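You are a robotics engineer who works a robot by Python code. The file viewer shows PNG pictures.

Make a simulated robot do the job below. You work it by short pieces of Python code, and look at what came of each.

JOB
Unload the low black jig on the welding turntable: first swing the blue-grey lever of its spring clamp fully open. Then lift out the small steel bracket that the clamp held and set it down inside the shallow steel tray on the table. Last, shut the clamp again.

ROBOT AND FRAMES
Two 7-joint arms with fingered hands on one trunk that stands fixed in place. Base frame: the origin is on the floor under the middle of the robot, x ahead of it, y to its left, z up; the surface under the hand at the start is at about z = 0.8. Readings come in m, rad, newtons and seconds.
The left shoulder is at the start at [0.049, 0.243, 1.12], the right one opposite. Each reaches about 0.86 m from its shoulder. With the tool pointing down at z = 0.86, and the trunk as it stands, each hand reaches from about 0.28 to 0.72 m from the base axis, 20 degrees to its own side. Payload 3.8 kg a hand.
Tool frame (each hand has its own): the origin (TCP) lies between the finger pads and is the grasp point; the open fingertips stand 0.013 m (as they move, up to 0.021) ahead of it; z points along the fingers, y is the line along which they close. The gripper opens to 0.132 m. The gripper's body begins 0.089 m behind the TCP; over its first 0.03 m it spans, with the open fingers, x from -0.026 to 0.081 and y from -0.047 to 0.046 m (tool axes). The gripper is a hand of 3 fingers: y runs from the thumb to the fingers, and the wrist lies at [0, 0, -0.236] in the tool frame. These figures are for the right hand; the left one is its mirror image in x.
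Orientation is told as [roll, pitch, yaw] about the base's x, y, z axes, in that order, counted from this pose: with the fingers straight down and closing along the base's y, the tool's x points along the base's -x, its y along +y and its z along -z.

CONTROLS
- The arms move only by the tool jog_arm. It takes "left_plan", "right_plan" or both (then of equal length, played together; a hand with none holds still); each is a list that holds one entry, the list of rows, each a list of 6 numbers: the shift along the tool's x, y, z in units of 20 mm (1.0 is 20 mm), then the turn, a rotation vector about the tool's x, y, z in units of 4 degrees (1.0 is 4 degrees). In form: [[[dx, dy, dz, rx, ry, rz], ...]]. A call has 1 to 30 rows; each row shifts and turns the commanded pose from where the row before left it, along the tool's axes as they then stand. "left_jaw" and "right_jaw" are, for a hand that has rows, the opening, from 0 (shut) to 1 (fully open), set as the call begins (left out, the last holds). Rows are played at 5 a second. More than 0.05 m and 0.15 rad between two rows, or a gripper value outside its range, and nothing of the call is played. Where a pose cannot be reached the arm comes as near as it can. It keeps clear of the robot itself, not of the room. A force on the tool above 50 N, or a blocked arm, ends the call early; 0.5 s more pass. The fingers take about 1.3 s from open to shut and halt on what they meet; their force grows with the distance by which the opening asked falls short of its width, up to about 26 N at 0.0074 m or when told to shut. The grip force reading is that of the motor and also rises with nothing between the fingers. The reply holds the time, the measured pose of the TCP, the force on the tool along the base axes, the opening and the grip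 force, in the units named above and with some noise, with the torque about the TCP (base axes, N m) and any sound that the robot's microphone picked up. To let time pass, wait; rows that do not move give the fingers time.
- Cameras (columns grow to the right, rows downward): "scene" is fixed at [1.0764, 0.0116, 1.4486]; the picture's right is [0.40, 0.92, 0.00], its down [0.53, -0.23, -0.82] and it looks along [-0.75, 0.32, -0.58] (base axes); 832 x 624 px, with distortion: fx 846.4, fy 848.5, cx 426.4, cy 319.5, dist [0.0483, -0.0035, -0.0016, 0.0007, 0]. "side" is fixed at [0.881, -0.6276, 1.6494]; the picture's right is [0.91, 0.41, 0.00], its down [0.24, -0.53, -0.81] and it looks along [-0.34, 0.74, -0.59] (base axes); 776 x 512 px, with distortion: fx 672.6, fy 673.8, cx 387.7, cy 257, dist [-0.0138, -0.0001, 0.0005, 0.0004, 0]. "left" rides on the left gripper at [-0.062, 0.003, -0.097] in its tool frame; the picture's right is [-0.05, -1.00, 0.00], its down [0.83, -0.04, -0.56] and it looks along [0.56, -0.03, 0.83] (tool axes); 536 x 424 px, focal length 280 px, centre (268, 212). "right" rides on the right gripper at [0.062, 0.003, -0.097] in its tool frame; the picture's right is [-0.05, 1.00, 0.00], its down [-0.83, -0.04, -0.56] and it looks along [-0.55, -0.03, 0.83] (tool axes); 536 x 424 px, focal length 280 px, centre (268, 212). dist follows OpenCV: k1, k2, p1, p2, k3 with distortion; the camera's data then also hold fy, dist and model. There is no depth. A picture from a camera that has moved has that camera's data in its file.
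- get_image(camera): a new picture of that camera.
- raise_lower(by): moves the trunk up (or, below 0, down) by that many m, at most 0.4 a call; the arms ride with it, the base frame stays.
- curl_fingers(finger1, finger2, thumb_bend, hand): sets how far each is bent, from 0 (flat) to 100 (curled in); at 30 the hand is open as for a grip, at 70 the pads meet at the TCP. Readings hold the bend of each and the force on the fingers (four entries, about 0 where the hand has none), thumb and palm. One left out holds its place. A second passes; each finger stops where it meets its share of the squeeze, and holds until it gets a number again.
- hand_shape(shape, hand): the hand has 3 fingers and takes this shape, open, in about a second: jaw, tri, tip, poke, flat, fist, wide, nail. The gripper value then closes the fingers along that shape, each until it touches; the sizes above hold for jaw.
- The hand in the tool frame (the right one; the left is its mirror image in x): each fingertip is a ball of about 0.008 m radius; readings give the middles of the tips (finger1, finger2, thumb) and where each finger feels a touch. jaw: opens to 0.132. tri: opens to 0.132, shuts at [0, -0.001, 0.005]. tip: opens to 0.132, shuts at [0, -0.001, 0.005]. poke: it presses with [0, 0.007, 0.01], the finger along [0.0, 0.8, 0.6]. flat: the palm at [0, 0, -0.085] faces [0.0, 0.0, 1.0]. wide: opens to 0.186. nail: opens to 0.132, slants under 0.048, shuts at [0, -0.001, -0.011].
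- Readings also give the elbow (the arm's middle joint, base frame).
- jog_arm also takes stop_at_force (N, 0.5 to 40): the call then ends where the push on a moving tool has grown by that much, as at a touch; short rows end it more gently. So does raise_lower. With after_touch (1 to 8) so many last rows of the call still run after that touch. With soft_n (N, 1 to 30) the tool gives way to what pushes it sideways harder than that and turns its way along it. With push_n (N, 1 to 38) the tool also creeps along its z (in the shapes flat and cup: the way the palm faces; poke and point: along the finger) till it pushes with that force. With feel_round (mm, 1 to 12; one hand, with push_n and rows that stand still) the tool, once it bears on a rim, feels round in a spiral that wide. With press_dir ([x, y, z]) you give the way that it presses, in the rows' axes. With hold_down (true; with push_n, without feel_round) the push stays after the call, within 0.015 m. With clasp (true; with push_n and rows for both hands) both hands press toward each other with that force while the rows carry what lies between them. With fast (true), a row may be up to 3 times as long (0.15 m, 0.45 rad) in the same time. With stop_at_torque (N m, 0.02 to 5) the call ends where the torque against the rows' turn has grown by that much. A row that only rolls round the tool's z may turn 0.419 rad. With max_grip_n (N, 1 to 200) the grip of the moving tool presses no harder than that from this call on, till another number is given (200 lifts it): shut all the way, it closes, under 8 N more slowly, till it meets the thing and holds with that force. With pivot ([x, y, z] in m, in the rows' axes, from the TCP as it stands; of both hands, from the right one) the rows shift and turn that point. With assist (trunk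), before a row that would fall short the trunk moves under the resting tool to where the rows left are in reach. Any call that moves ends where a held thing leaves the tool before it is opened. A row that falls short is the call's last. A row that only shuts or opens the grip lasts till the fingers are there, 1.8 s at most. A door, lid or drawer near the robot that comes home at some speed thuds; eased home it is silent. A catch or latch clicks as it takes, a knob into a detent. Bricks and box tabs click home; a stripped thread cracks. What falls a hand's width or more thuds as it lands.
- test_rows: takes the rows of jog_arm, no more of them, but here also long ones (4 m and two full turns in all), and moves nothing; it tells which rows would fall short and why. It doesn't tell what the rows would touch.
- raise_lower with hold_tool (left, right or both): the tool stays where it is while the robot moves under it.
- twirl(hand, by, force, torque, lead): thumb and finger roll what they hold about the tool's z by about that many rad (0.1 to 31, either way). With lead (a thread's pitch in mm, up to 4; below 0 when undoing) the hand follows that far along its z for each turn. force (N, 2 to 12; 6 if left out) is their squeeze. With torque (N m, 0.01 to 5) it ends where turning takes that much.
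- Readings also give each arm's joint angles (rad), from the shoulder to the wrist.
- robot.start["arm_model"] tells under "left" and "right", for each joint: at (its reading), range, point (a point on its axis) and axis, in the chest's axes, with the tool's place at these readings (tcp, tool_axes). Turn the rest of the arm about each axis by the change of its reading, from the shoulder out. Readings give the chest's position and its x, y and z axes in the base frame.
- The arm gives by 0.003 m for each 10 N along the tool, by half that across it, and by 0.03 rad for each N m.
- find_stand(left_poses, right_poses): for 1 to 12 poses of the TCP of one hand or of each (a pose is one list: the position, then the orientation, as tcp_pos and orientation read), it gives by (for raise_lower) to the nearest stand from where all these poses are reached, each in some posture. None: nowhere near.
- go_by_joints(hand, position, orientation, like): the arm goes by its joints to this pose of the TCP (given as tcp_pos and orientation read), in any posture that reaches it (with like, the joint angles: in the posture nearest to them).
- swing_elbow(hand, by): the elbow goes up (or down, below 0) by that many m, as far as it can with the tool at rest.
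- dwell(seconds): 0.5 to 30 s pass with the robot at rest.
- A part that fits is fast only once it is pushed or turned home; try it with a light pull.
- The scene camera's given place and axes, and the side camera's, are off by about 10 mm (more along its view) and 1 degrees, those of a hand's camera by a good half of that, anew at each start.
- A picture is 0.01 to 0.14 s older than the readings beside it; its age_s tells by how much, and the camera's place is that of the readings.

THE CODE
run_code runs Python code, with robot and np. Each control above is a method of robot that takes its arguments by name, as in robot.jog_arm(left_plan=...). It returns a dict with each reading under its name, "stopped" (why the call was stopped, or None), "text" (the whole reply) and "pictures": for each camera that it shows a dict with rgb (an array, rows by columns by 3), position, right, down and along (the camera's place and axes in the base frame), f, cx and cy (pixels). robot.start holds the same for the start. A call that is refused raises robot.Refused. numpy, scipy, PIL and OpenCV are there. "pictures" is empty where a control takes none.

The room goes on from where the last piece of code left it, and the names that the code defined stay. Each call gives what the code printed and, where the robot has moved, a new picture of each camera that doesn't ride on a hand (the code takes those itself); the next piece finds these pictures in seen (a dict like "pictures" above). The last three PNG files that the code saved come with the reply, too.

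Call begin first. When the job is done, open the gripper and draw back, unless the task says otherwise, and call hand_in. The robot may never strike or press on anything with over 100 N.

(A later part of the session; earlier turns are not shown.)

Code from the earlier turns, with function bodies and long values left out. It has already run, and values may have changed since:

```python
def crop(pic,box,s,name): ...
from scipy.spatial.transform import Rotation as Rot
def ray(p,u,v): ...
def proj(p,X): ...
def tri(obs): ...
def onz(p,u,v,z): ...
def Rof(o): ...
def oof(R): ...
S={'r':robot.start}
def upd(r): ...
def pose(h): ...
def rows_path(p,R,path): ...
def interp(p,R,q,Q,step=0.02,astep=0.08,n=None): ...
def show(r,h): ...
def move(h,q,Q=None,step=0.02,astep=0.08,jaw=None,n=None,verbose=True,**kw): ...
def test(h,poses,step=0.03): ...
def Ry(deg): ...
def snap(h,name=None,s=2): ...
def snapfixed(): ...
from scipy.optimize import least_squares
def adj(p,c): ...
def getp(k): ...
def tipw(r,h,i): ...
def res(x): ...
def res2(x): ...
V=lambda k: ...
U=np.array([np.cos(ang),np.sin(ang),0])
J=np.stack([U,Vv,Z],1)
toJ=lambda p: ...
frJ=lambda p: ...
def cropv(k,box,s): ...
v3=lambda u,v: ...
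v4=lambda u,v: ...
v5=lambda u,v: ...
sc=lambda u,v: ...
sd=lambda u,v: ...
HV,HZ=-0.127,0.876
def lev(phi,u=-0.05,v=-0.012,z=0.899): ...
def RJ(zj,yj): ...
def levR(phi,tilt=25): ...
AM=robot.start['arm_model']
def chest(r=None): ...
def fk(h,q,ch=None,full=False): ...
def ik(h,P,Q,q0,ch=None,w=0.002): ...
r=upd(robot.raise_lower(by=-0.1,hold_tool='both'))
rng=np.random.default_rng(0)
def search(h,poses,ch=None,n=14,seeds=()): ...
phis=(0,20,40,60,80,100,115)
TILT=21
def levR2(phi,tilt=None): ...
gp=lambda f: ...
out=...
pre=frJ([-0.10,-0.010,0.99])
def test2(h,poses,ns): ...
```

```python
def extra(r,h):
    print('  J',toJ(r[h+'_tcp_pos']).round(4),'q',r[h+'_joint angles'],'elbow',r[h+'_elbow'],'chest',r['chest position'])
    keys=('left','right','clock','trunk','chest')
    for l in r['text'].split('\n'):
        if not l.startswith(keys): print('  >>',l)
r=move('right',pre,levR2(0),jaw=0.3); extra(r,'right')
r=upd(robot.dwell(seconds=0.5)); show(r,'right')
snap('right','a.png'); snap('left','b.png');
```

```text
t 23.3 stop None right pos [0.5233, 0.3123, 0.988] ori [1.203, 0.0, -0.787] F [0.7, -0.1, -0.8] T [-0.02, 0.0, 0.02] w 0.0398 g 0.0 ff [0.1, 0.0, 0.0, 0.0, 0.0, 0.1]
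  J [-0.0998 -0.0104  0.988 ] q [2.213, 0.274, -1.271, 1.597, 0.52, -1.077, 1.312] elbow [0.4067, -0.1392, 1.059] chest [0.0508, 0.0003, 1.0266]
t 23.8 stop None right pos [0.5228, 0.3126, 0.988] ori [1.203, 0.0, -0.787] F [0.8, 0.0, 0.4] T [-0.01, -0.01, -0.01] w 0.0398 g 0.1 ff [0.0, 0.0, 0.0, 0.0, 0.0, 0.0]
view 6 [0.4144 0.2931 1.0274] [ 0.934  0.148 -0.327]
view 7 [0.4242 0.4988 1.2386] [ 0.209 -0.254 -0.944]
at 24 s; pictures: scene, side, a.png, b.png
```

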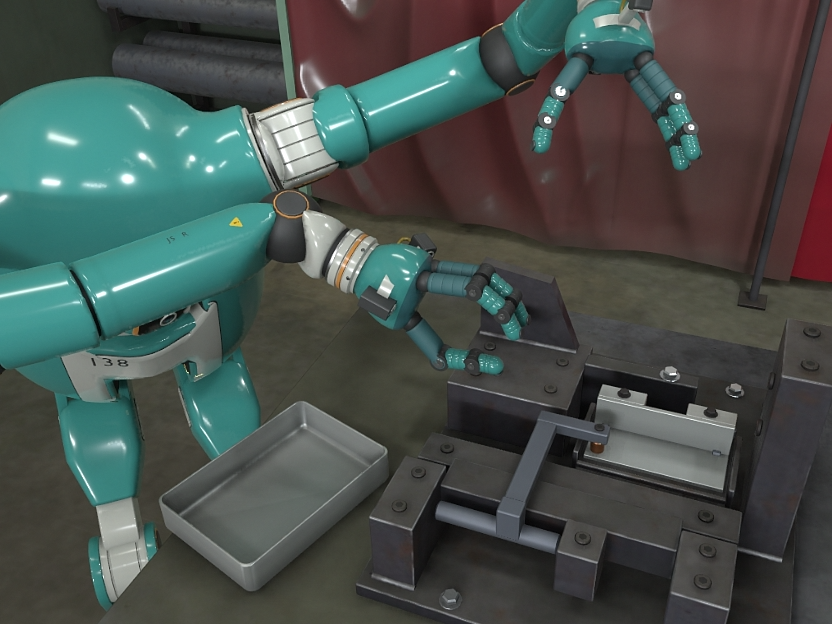

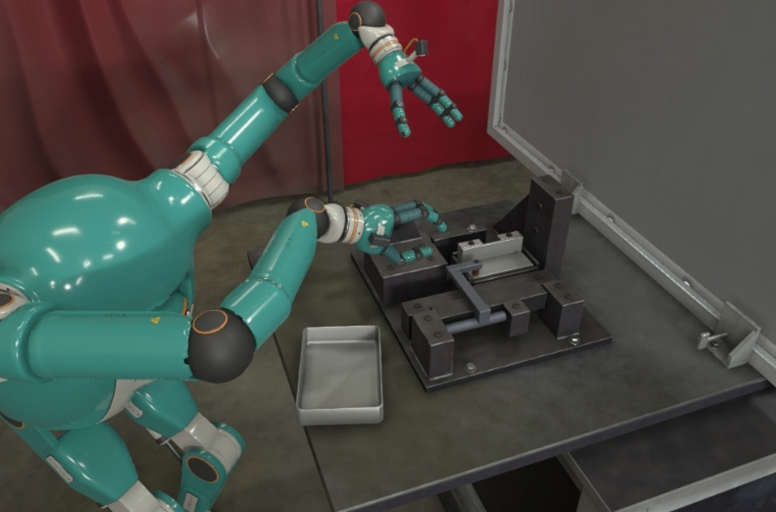

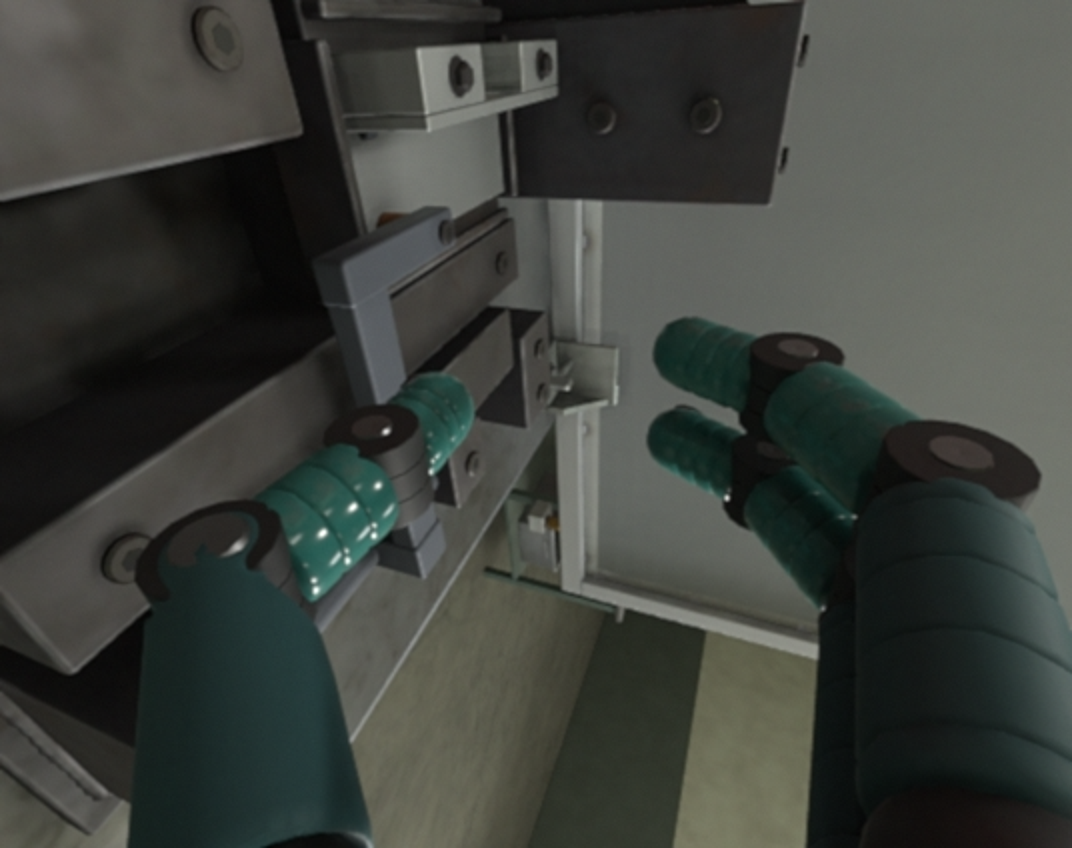

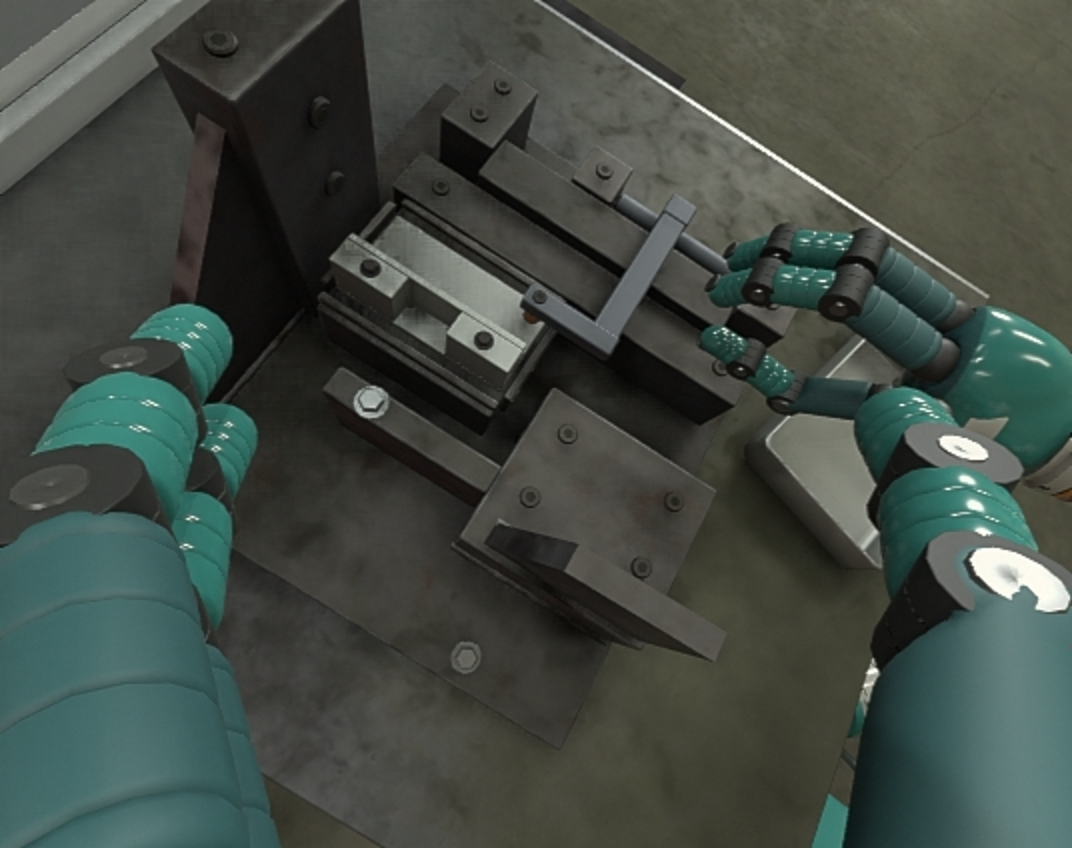

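```python
r=move('right',frJ([-0.092,-0.008,0.903]),levR2(0),step=0.01,stop_at_force=4); extra(r,'right')
r=upd(robot.dwell(seconds=0.5)); show(r,'right')
def fx(name,cam='scene',box=(380,280,720,600),s=3):
    p=robot.get_image(camera=cam)['pictures'][cam]; crop(p,box,s,name); return p
snap('right','a.png'); snap('left','b.png'); fx('c.png');
```

```text
t 27.6 stop None right pos [0.5277, 0.3193, 0.9022] ori [1.203, 0.0, -0.787] F [1.1, 0.3, 0.2] T [-0.03, -0.04, -0.01] w 0.0398 g 0.1 ff [0.0, 0.1, 0.0, 0.0, 0.0, 0.1]
  J [-0.0917 -0.0085  0.9022] q [2.061, 0.211, -1.358, 1.552, 0.321, -1.023, 1.382] elbow [0.4057, -0.1356, 1.0001] chest [0.052, -0.0004, 1.0257]
t 28.1 stop None right pos [0.5275, 0.3193, 0.9023] ori [1.203, -0.002, -0.784] F [-0.3, 0.3, 0.3] T [0.0, -0.04, -0.01] w 0.0398 g 0.0 ff [0.1, 0.0, 0.0, 0.1, 0.1, 0.0]
view 8 [0.4193 0.3002 0.9399] [ 0.933  0.15  -0.327]
view 9 [0.4242 0.4989 1.2386] [ 0.209 -0.254 -0.944]
at 28 s; pictures: scene, side, a.png, b.png, c.png
```

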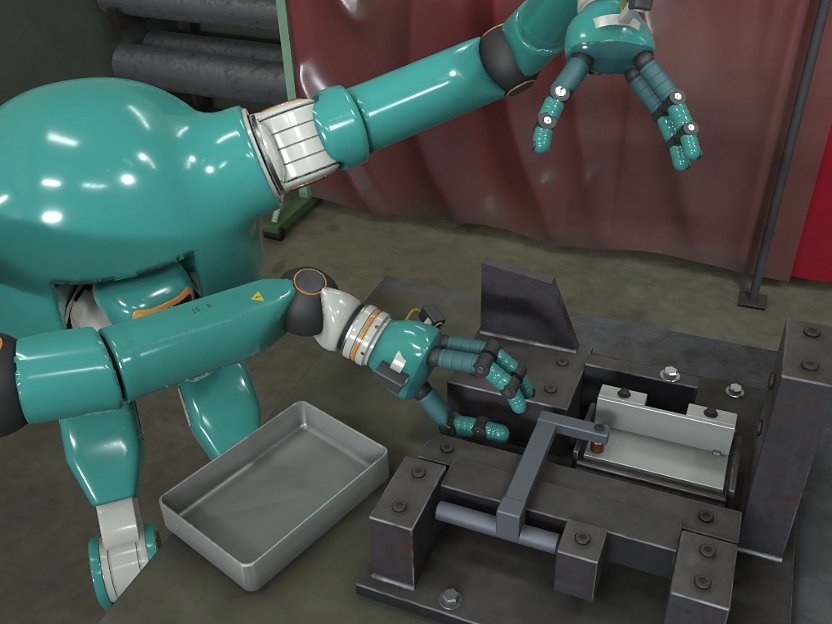

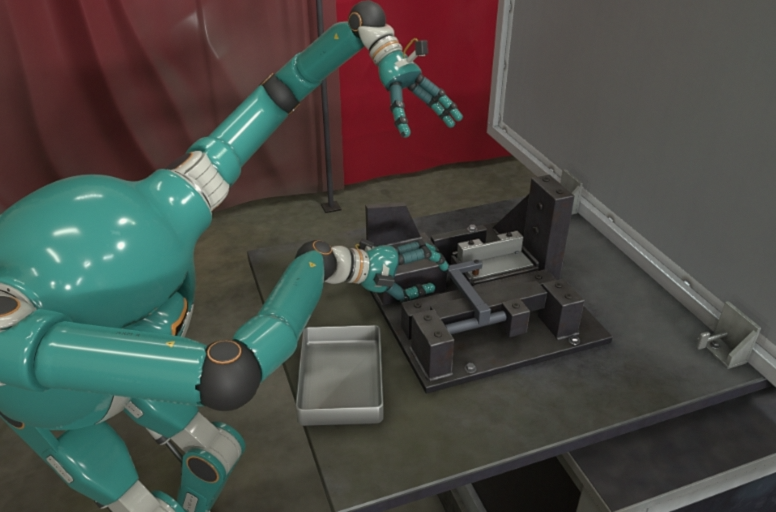

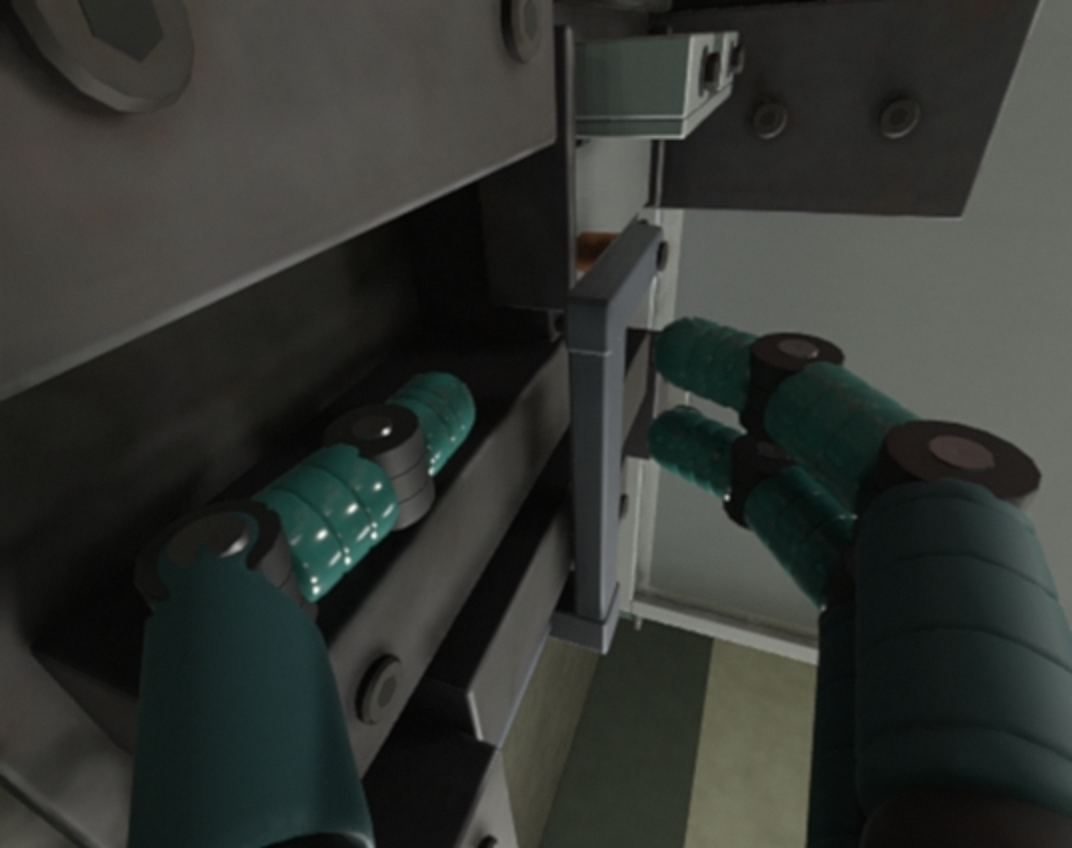

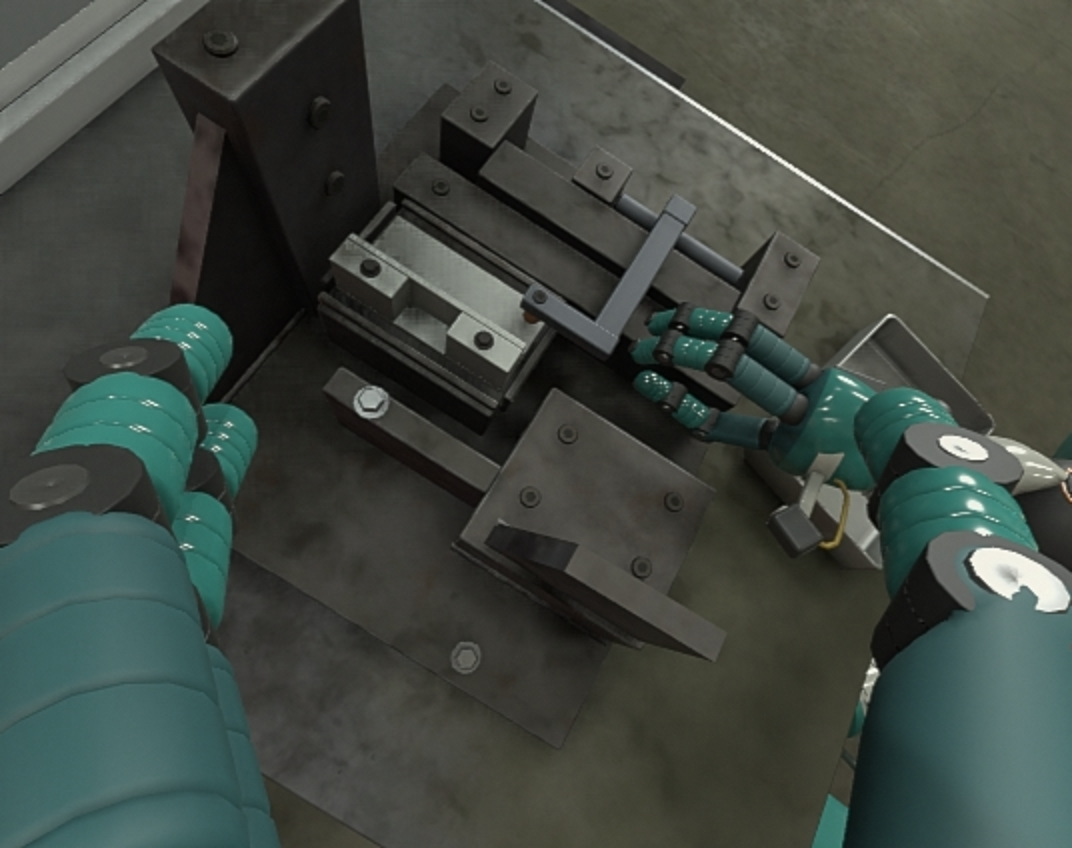

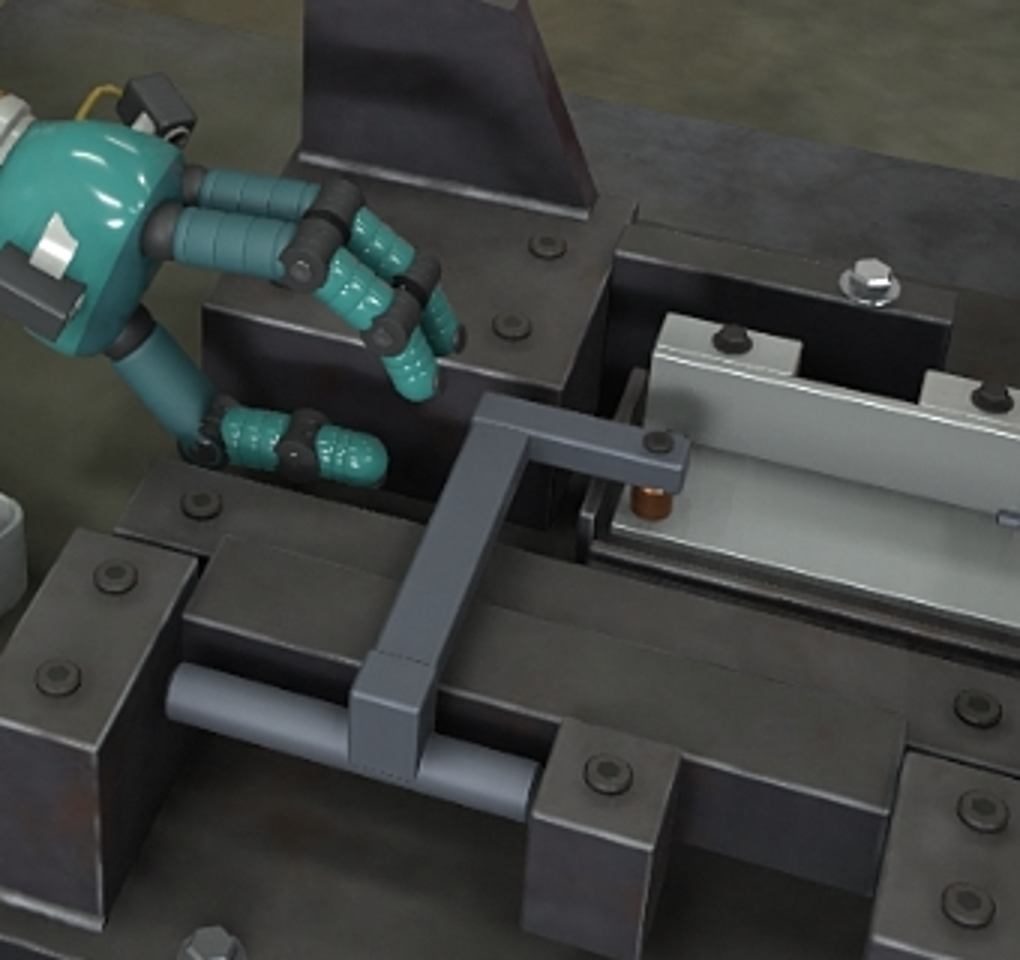

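```python
r=move('right',frJ([-0.0515,-0.012,0.901]),levR2(0),step=0.005,stop_at_force=3); extra(r,'right')
if not r['stopped']:
    r=upd(robot.jog_arm(right_plan=[[[0]*6]*8],right_jaw=0.0,max_grip_n=12)); show(r,'right'); extra(r,'right')
    print(r['right_fingertips'],r['right_bend'],r.get('right_mean force'))
    print([toJ(tipw(r,'right',i)).round(4) for i in range(3)])
snap('right','a.png'); fx('c.png');
```

```text
t 30.3 stop None right pos [0.5595, 0.3439, 0.9026] ori [1.203, -0.002, -0.784] F [0.2, 0.8, 0.4] T [0.03, 0.01, 0.01] w 0.0398 g 0.0 ff [0.0, 0.0, 0.0, 0.0, 0.0, 0.1]
  J [-0.0518 -0.0135  0.9026] q [2.093, 0.138, -1.361, 1.339, 0.365, -0.895, 1.333] elbow [0.3974, -0.1101, 1.0049] chest [0.0511, 0.0002, 1.0253]
t 33.0 stop None right pos [0.5595, 0.3439, 0.9027] ori [1.204, -0.002, -0.784] F [1.3, -1.2, -0.5] T [0.06, -0.08, -0.01] w 0.0106 g 8.9 ff [4.1, 3.4, 0.0, 0.0, 7.7, 0.0]
  J [-0.0518 -0.0135  0.9027] q [2.091, 0.138, -1.361, 1.34, 0.361, -0.895, 1.335] elbow [0.3974, -0.1101, 1.0049] chest [0.0512, 0.0002, 1.0253]
[[0.0116, 0.0126, 0.0044], [-0.0118, 0.0118, 0.005], [0.0, -0.0157, 0.0036]] [68.0, 68.0, 66.0] [0.22, -0.11, 0.1]
[array([-0.0432, -0.0019,  0.9129]), array([-0.0429, -0.0253,  0.9119]), array([-0.0541, -0.0136,  0.8868])]
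view 10 [0.4506 0.3243 0.9409] [ 0.934  0.149 -0.324]
at 33 s; pictures: scene, side, a.png, c.png
```

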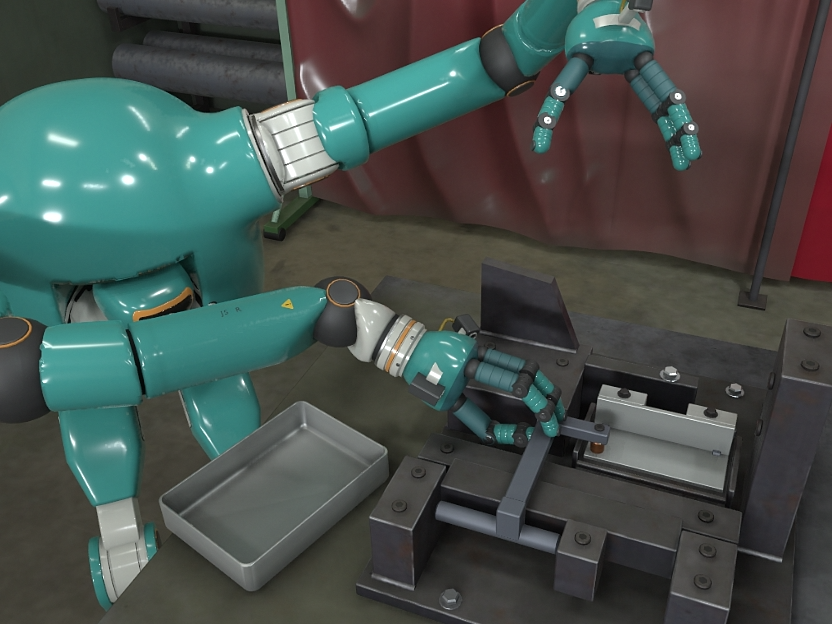

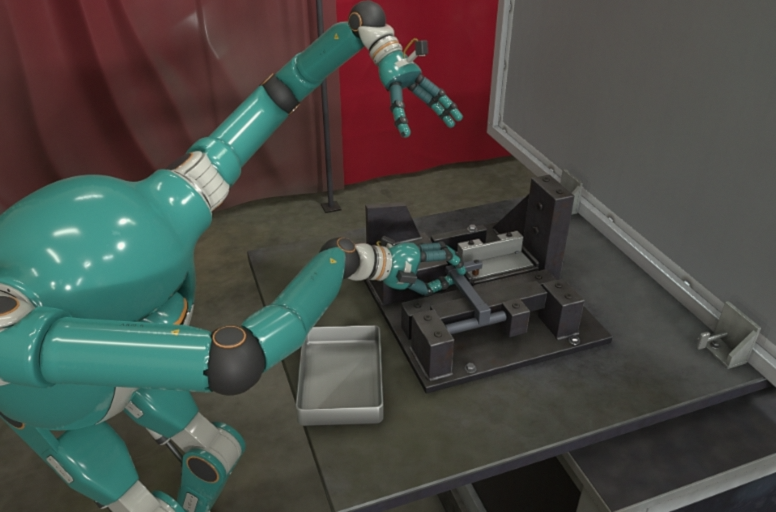

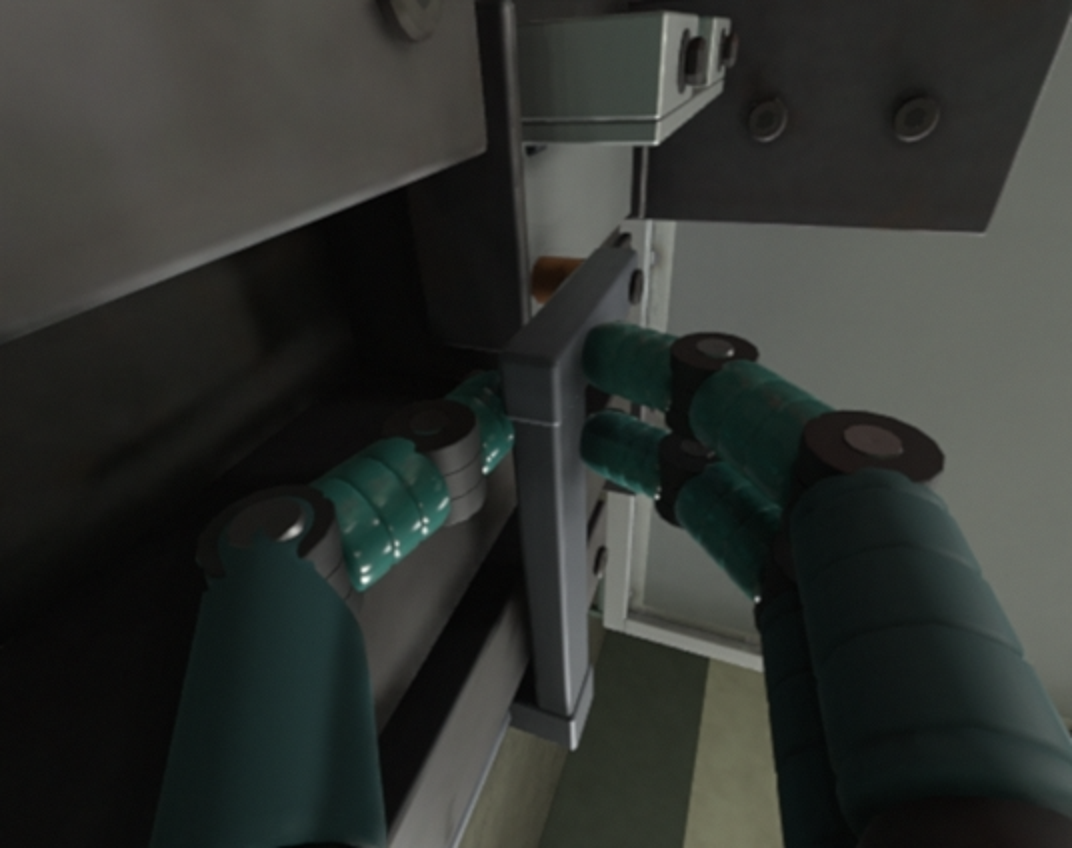

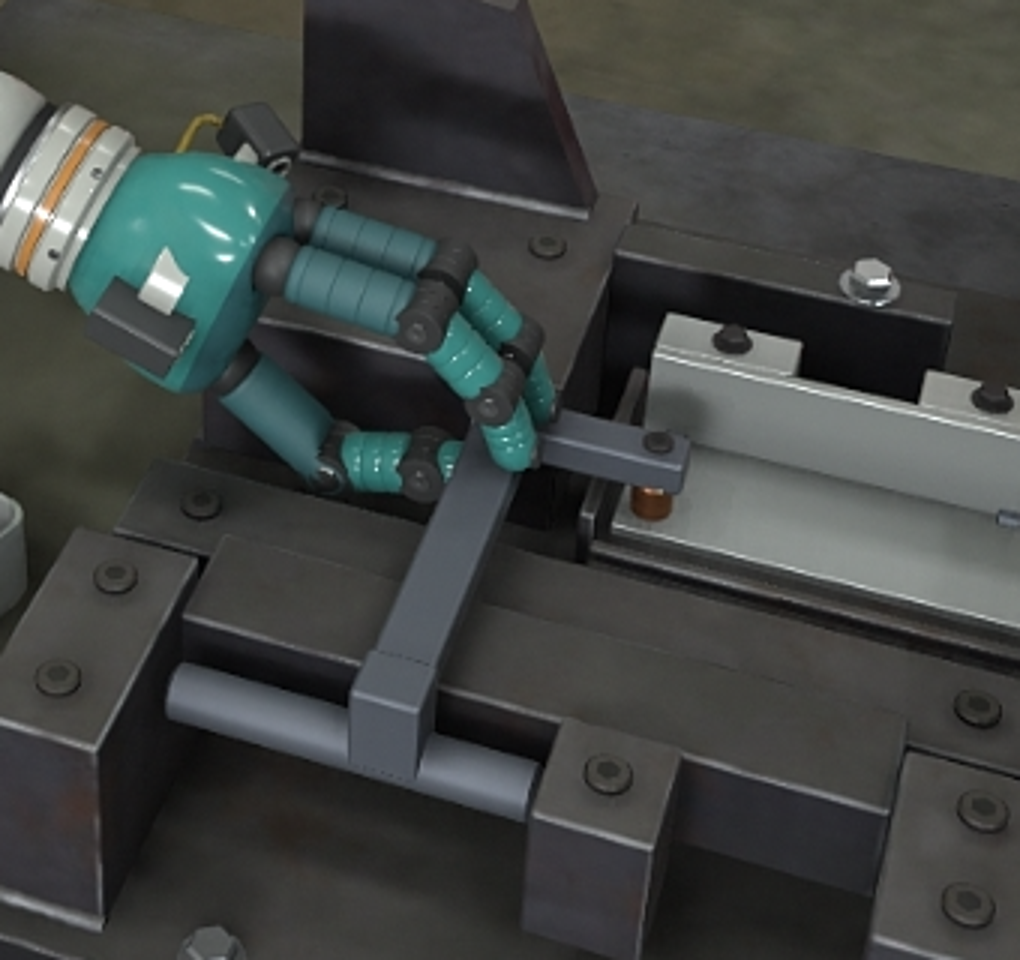

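```python
G0=pose('right'); print(G0[0])
HP=frJ([0,HV,HZ])
def arcpose(phi,G=None,hp=None):
    G=G or G0; hp=HP if hp is None else hp
    Rr=Rot.from_rotvec(U*np.radians(phi)).as_matrix()
    return hp+Rr@(G[0]-hp),Rr@G[1]
def phi_of(p):
    a=toJ(p); b=toJ(G0[0])
    return np.degrees(np.arctan2(a[2]-HZ,a[1]-HV)-np.arctan2(b[2]-HZ,b[1]-HV)),np.hypot(a[2]-HZ,a[1]-HV)
def rep(r,h='right'):
    p=np.array(r[h+'_tcp_pos']); f,rad=phi_of(p); a=toJ(p)
    er=np.array([0,a[1]-HV,a[2]-HZ]);er/=np.linalg.norm(er); et=np.array([0,-er[2],er[1]])
    Fm=np.array(r.get(h+'_mean force',r[h+'_ft_force']))@J
    rot=np.degrees(Rot.from_matrix(Rof(r[h+'_orientation'])@G0[1].T).as_rotvec()@J)
    print(f"phi {f:.1f} rad {rad:.4f} u {a[0]:.4f} rot {rot.round(1)} Ft {Fm@et:.1f} Fr {Fm@er:.1f} Fu {Fm[0]:.1f} T {(np.array(r[h+'_ft_torque'])@J).round(2)} w {r[h+'_grip_width']} ff {r[h+'_finger forces']} bend {r[h+'_bend']} stop {r['stopped']} elbow {r[h+'_elbow']}")
    for l in r['text'].split('\n'):
        if not l.startswith(('left','right','clock','trunk','chest')): print('  >>',l)
def arc(a,b,step=2,still=3,**kw):
    n=max(1,int(np.ceil(abs(b-a)/step)))
    rows=rows_path(*arcpose(a),[arcpose(a+(b-a)*i/n) for i in range(1,n+1)])+[[0]*6]*still
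    r=upd(robot.jog_arm(right_plan=[rows],**kw)); rep(r); return r
r=upd(robot.jog_arm(right_plan=[[[0]*6]*4],right_jaw=0.0,max_grip_n=20)); rep(r)
r=arc(0,4,step=1,stop_at_force=25); PH=4
if not r['stopped']: r=arc(4,12,stop_at_force=15); PH=12
snap('right','a.png'); fx('c.png');
```

```text
[0.5595 0.3439 0.9027]
phi -0.0 rad 0.1166 u -0.0517 rot [-0.1 -0.  -0. ] Ft 0.2 Fr -0.4 Fu 1.1 T [ 0.03 -0.07  0.  ] w 0.0107 ff [6.7, 5.7, 0.0, 0.0, 12.4, 0.0] bend [68.0, 69.0, 66.0] stop None elbow [0.3974, -0.1101, 1.0049]
phi 1.3 rad 0.1169 u -0.0514 rot [ 4.2  0.  -0.2] Ft -12.7 Fr -0.2 Fu -0.5 T [-0.11 -0.12  0.03] w 0.0101 ff [4.9, 6.1, 0.1, 0.0, 22.9, 0.1] bend [71.0, 70.0, 65.0] stop None elbow [0.3956, -0.1149, 0.9981]
phi 4.6 rad 0.1141 u -0.0507 rot [11.7  0.5 -0.1] Ft -25.9 Fr -1.9 Fu -0.2 T [-0.15 -0.12  0.01] w 0.0094 ff [0.9, 4.9, 0.0, 0.0, 28.6, 0.0] bend [75.0, 73.0, 64.0] stop None elbow [0.4015, -0.1249, 0.9963]
view 11 [0.4618 0.3167 0.9622] [ 0.877  0.2   -0.437]
at 37 s; pictures: scene, side, a.png, c.png
```

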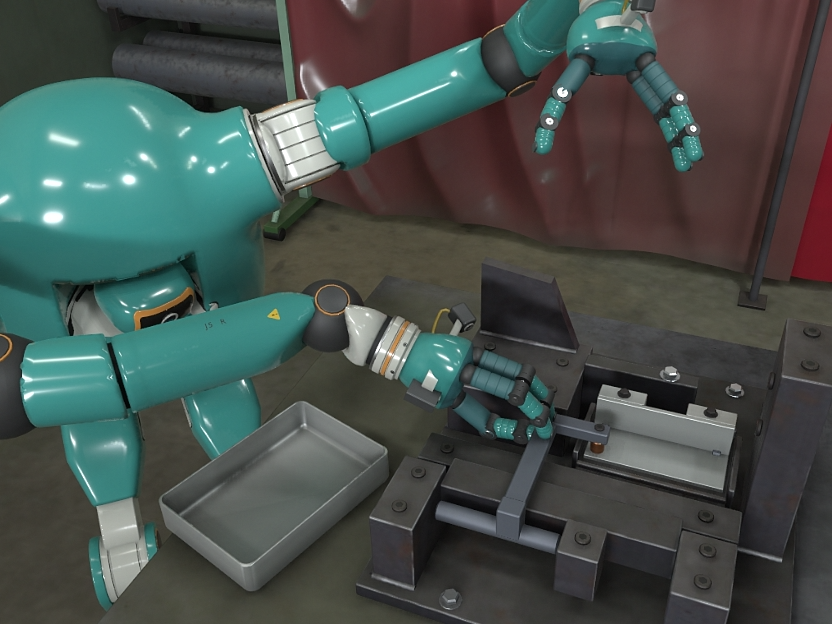

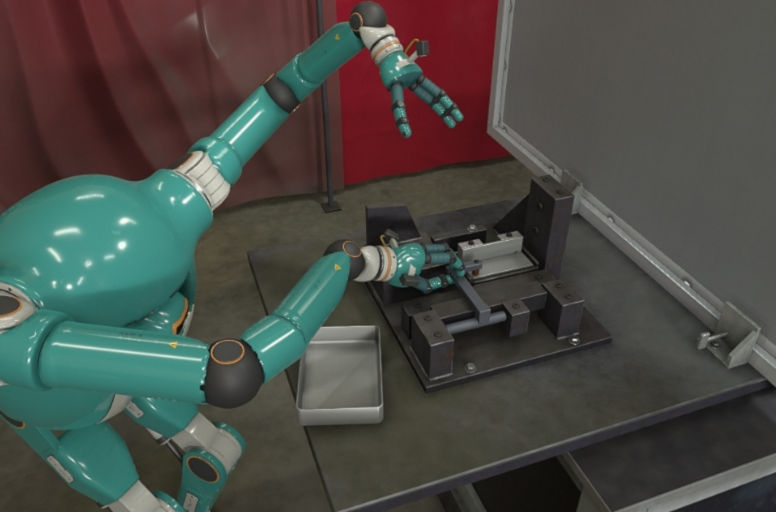

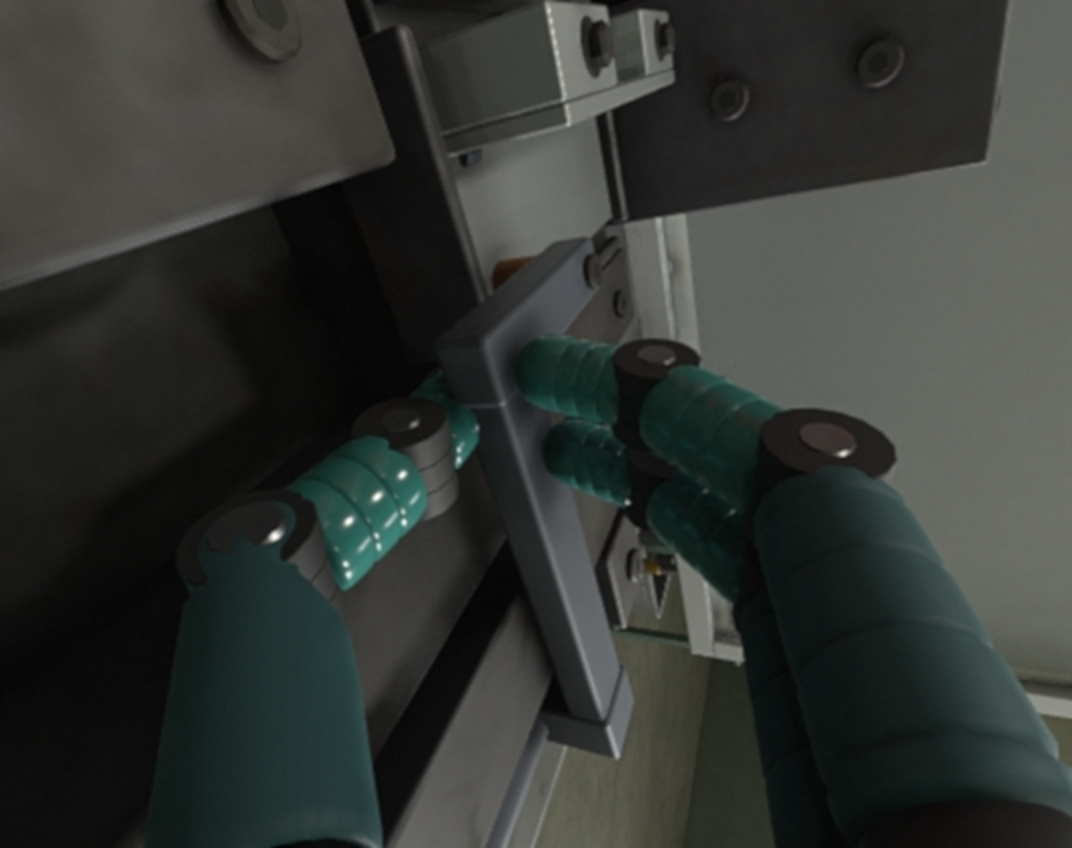

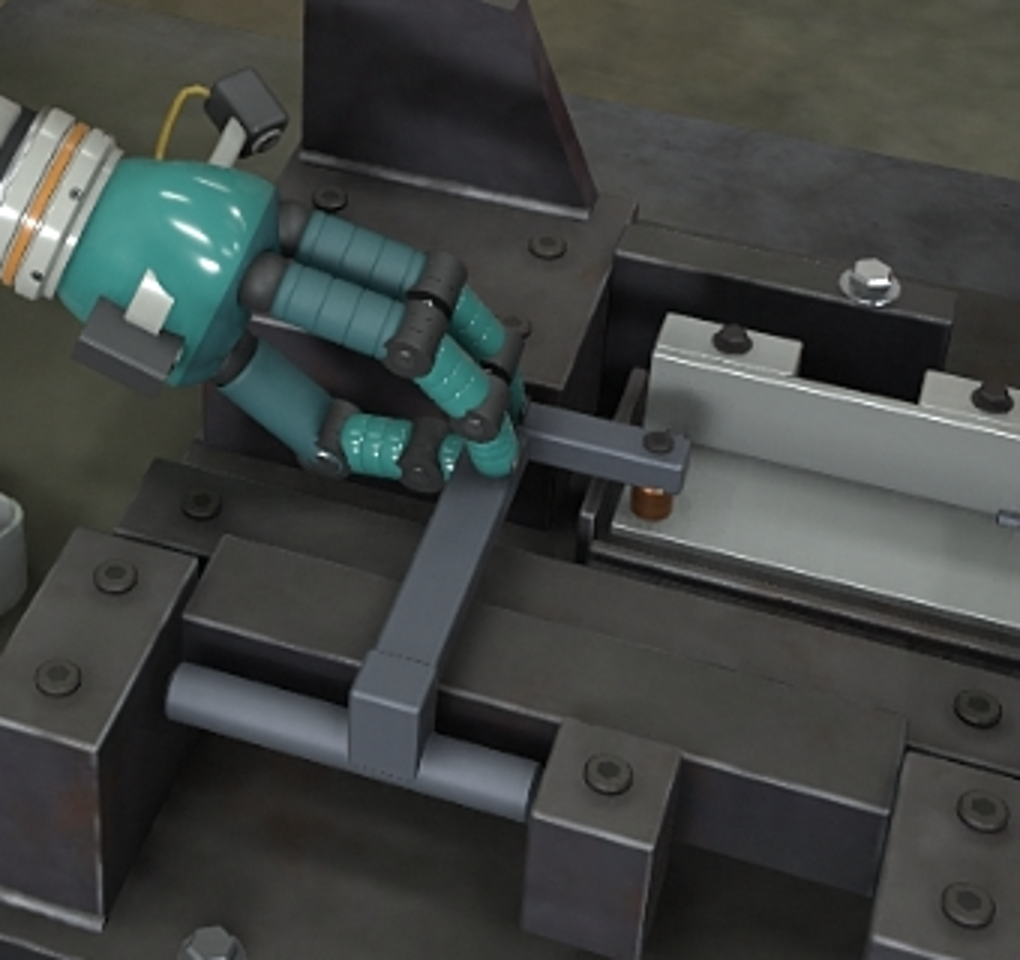

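```python
print(S['r']['text'])
A1=np.mean([robot.get_image(camera='scene')['pictures']['scene']['rgb'].astype(float) for _ in range(3)],0)
r=arc(12,6,step=2); r=arc(6,0,step=2); PH=0
A0=np.mean([robot.get_image(camera='scene')['pictures']['scene']['rgb'].astype(float) for _ in range(3)],0)
d=np.clip(128+4*(A1-A0),0,255).astype(np.uint8)
crop({'rgb':d},(400,360,760,600),3,'a.png')
crop({'rgb':np.clip(A0*1.6,0,255).astype(np.uint8)},(410,440,630,610),5,'b.png')
print(r['text'])
```

```text
clock: 37.3
left_tcp_pos: [0.4505, 0.4708, 1.1286]
left_orientation: [-0.248, -0.848, -0.101]
left_ft_force: [0.5, 0.1, -0.3]
left_mean force: [-0.17, -0.06, -0.06]
left_ft_torque: [0.01, -0.01, -0.01]
left_grip_width: 0.1319
left_grasp_force: 0.1
left_shape: jaw
left_bend: [30.0, 30.0, 30.0]
left_finger forces: [0.0, 0.0, 0.0, 0.1, 0.1, 0.1]
left_fingertips: [[-0.012, 0.074, 0.0051], [0.0118, 0.0743, 0.0049], [-0.0002, -0.0748, 0.004]]
left_joint angles: [-0.585, 1.611, 1.808, 1.691, -1.105, 1.386, -1.545]
left_elbow: [0.0544, 0.5571, 1.0873]
right_tcp_pos: [0.5637, 0.3413, 0.9109]
right_orientation: [1.196, 0.202, -0.787]
right_ft_force: [-4.6, 4.5, -26.6]
right_mean force: [-4.46, 4.22, -25.26]
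right_ft_torque: [-0.02, -0.19, 0.01]
right_grip_width: 0.0094
right_grasp_force: 19.9
right_shape: jaw
right_bend: [75.0, 73.0, 64.0]
right_finger forces: [0.9, 4.9, 0.0, 0.0, 28.6, 0.0]
right_fingertips: [[0.0118, -0.0019, 0.0], [-0.0114, 0.0033, 0.0025], [0.0004, -0.024, 0.0059]]
right_touch: [[0.0091, -0.0079, 0.0027], [-0.0143, -0.0021, 0.0072], [0.0018, -0.0214, 0.0011]]
right_joint angles: [2.046, 0.18, -1.286, 1.361, 0.408, -0.824, 1.403]
right_elbow: [0.4015, -0.1249, 0.9963]
right joints allow a turn about the tool's z of: [2.618, -6.283]
trunk travel left (down, up): [-0.325, 0.157]
chest position: [0.0527, 0.0016, 1.0261]
chest axes: [[0.8578, -0.0007, -0.514], [0.0, 1.0, -0.0014], [0.514, 0.0012, 0.8578]]
phi 2.9 rad 0.1168 u -0.0504 rot [ 6.1 -0.2 -0.4] Ft -11.9 Fr -1.4 Fu -2.7 T [ 0.02 -0.09  0.  ] w 0.0107 ff [6.2, 5.3, 0.0, 0.0, 23.2, 0.0] bend [74.0, 73.0, 64.0] stop None elbow [0.3991, -0.1172, 0.9994]
phi 2.2 rad 0.1189 u -0.0509 rot [ 0.3 -0.5 -0.6] Ft 1.8 Fr -1.7 Fu -3.5 T [ 0.06 -0.13  0.  ] w 0.0108 ff [13.9, 7.6, 0.0, 0.1, 20.2, 0.0] bend [72.0, 72.0, 65.0] stop None elbow [0.3964, -0.1113, 1.0027]
clock: 39.9
left_tcp_pos: [0.4504, 0.4677, 1.1296]
left_orientation: [-0.247, -0.85, -0.103]
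left_ft_force: [0.5, -0.2, -1.2]
left_mean force: [-0.14, -0.41, 0.52]
left_ft_torque: [-0.04, 0.02, 0.02]
left_grip_width: 0.1319
left_grasp_force: 0.0
left_shape: jaw
left_bend: [30.0, 30.0, 30.0]
left_finger forces: [0.0, 0.0, 0.0, 0.0, 0.1, 0.0]
left_fingertips: [[-0.012, 0.074, 0.0051], [0.0118, 0.0743, 0.0049], [-0.0002, -0.0748, 0.004]]
left_joint angles: [-0.585, 1.609, 1.806, 1.691, -1.105, 1.386, -1.545]
left_elbow: [0.056, 0.5575, 1.089]
right_tcp_pos: [0.5593, 0.3454, 0.9076]
right_orientation: [1.213, 0.003, -0.794]
right_ft_force: [-1.2, -3.4, 1.7]
right_mean force: [-1.01, -3.93, 1.28]
right_ft_torque: [0.14, -0.05, 0.0]
right_grip_width: 0.0108
right_grasp_force: 20.1
right_shape: jaw
right_bend: [72.0, 72.0, 65.0]
right_finger forces: [13.9, 7.6, 0.0, 0.1, 20.2, 0.0]
right_fingertips: [[0.0119, 0.0044, 0.0011], [-0.0129, 0.0038, 0.0025], [0.0001, -0.0192, 0.0043]]
right_touch: [[0.0104, 0.0003, 0.0063], [-0.0118, -0.0011, 0.0031], [0.0, -0.0148, 0.0021]]
right_joint angles: [2.086, 0.138, -1.349, 1.342, 0.346, -0.904, 1.339]
right_elbow: [0.3964, -0.1113, 1.0027]
right joints allow a turn about the tool's z of: [2.793, -5.934]
trunk travel left (down, up): [-0.325, 0.157]
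chest position: [0.052, -0.0007, 1.0251]
chest axes: [[0.8585, 0.0002, -0.5128], [0.0, 1.0, 0.0004], [0.5128, -0.0004, 0.8585]]
at 40 s; pictures: scene, side, a.png, b.png
```

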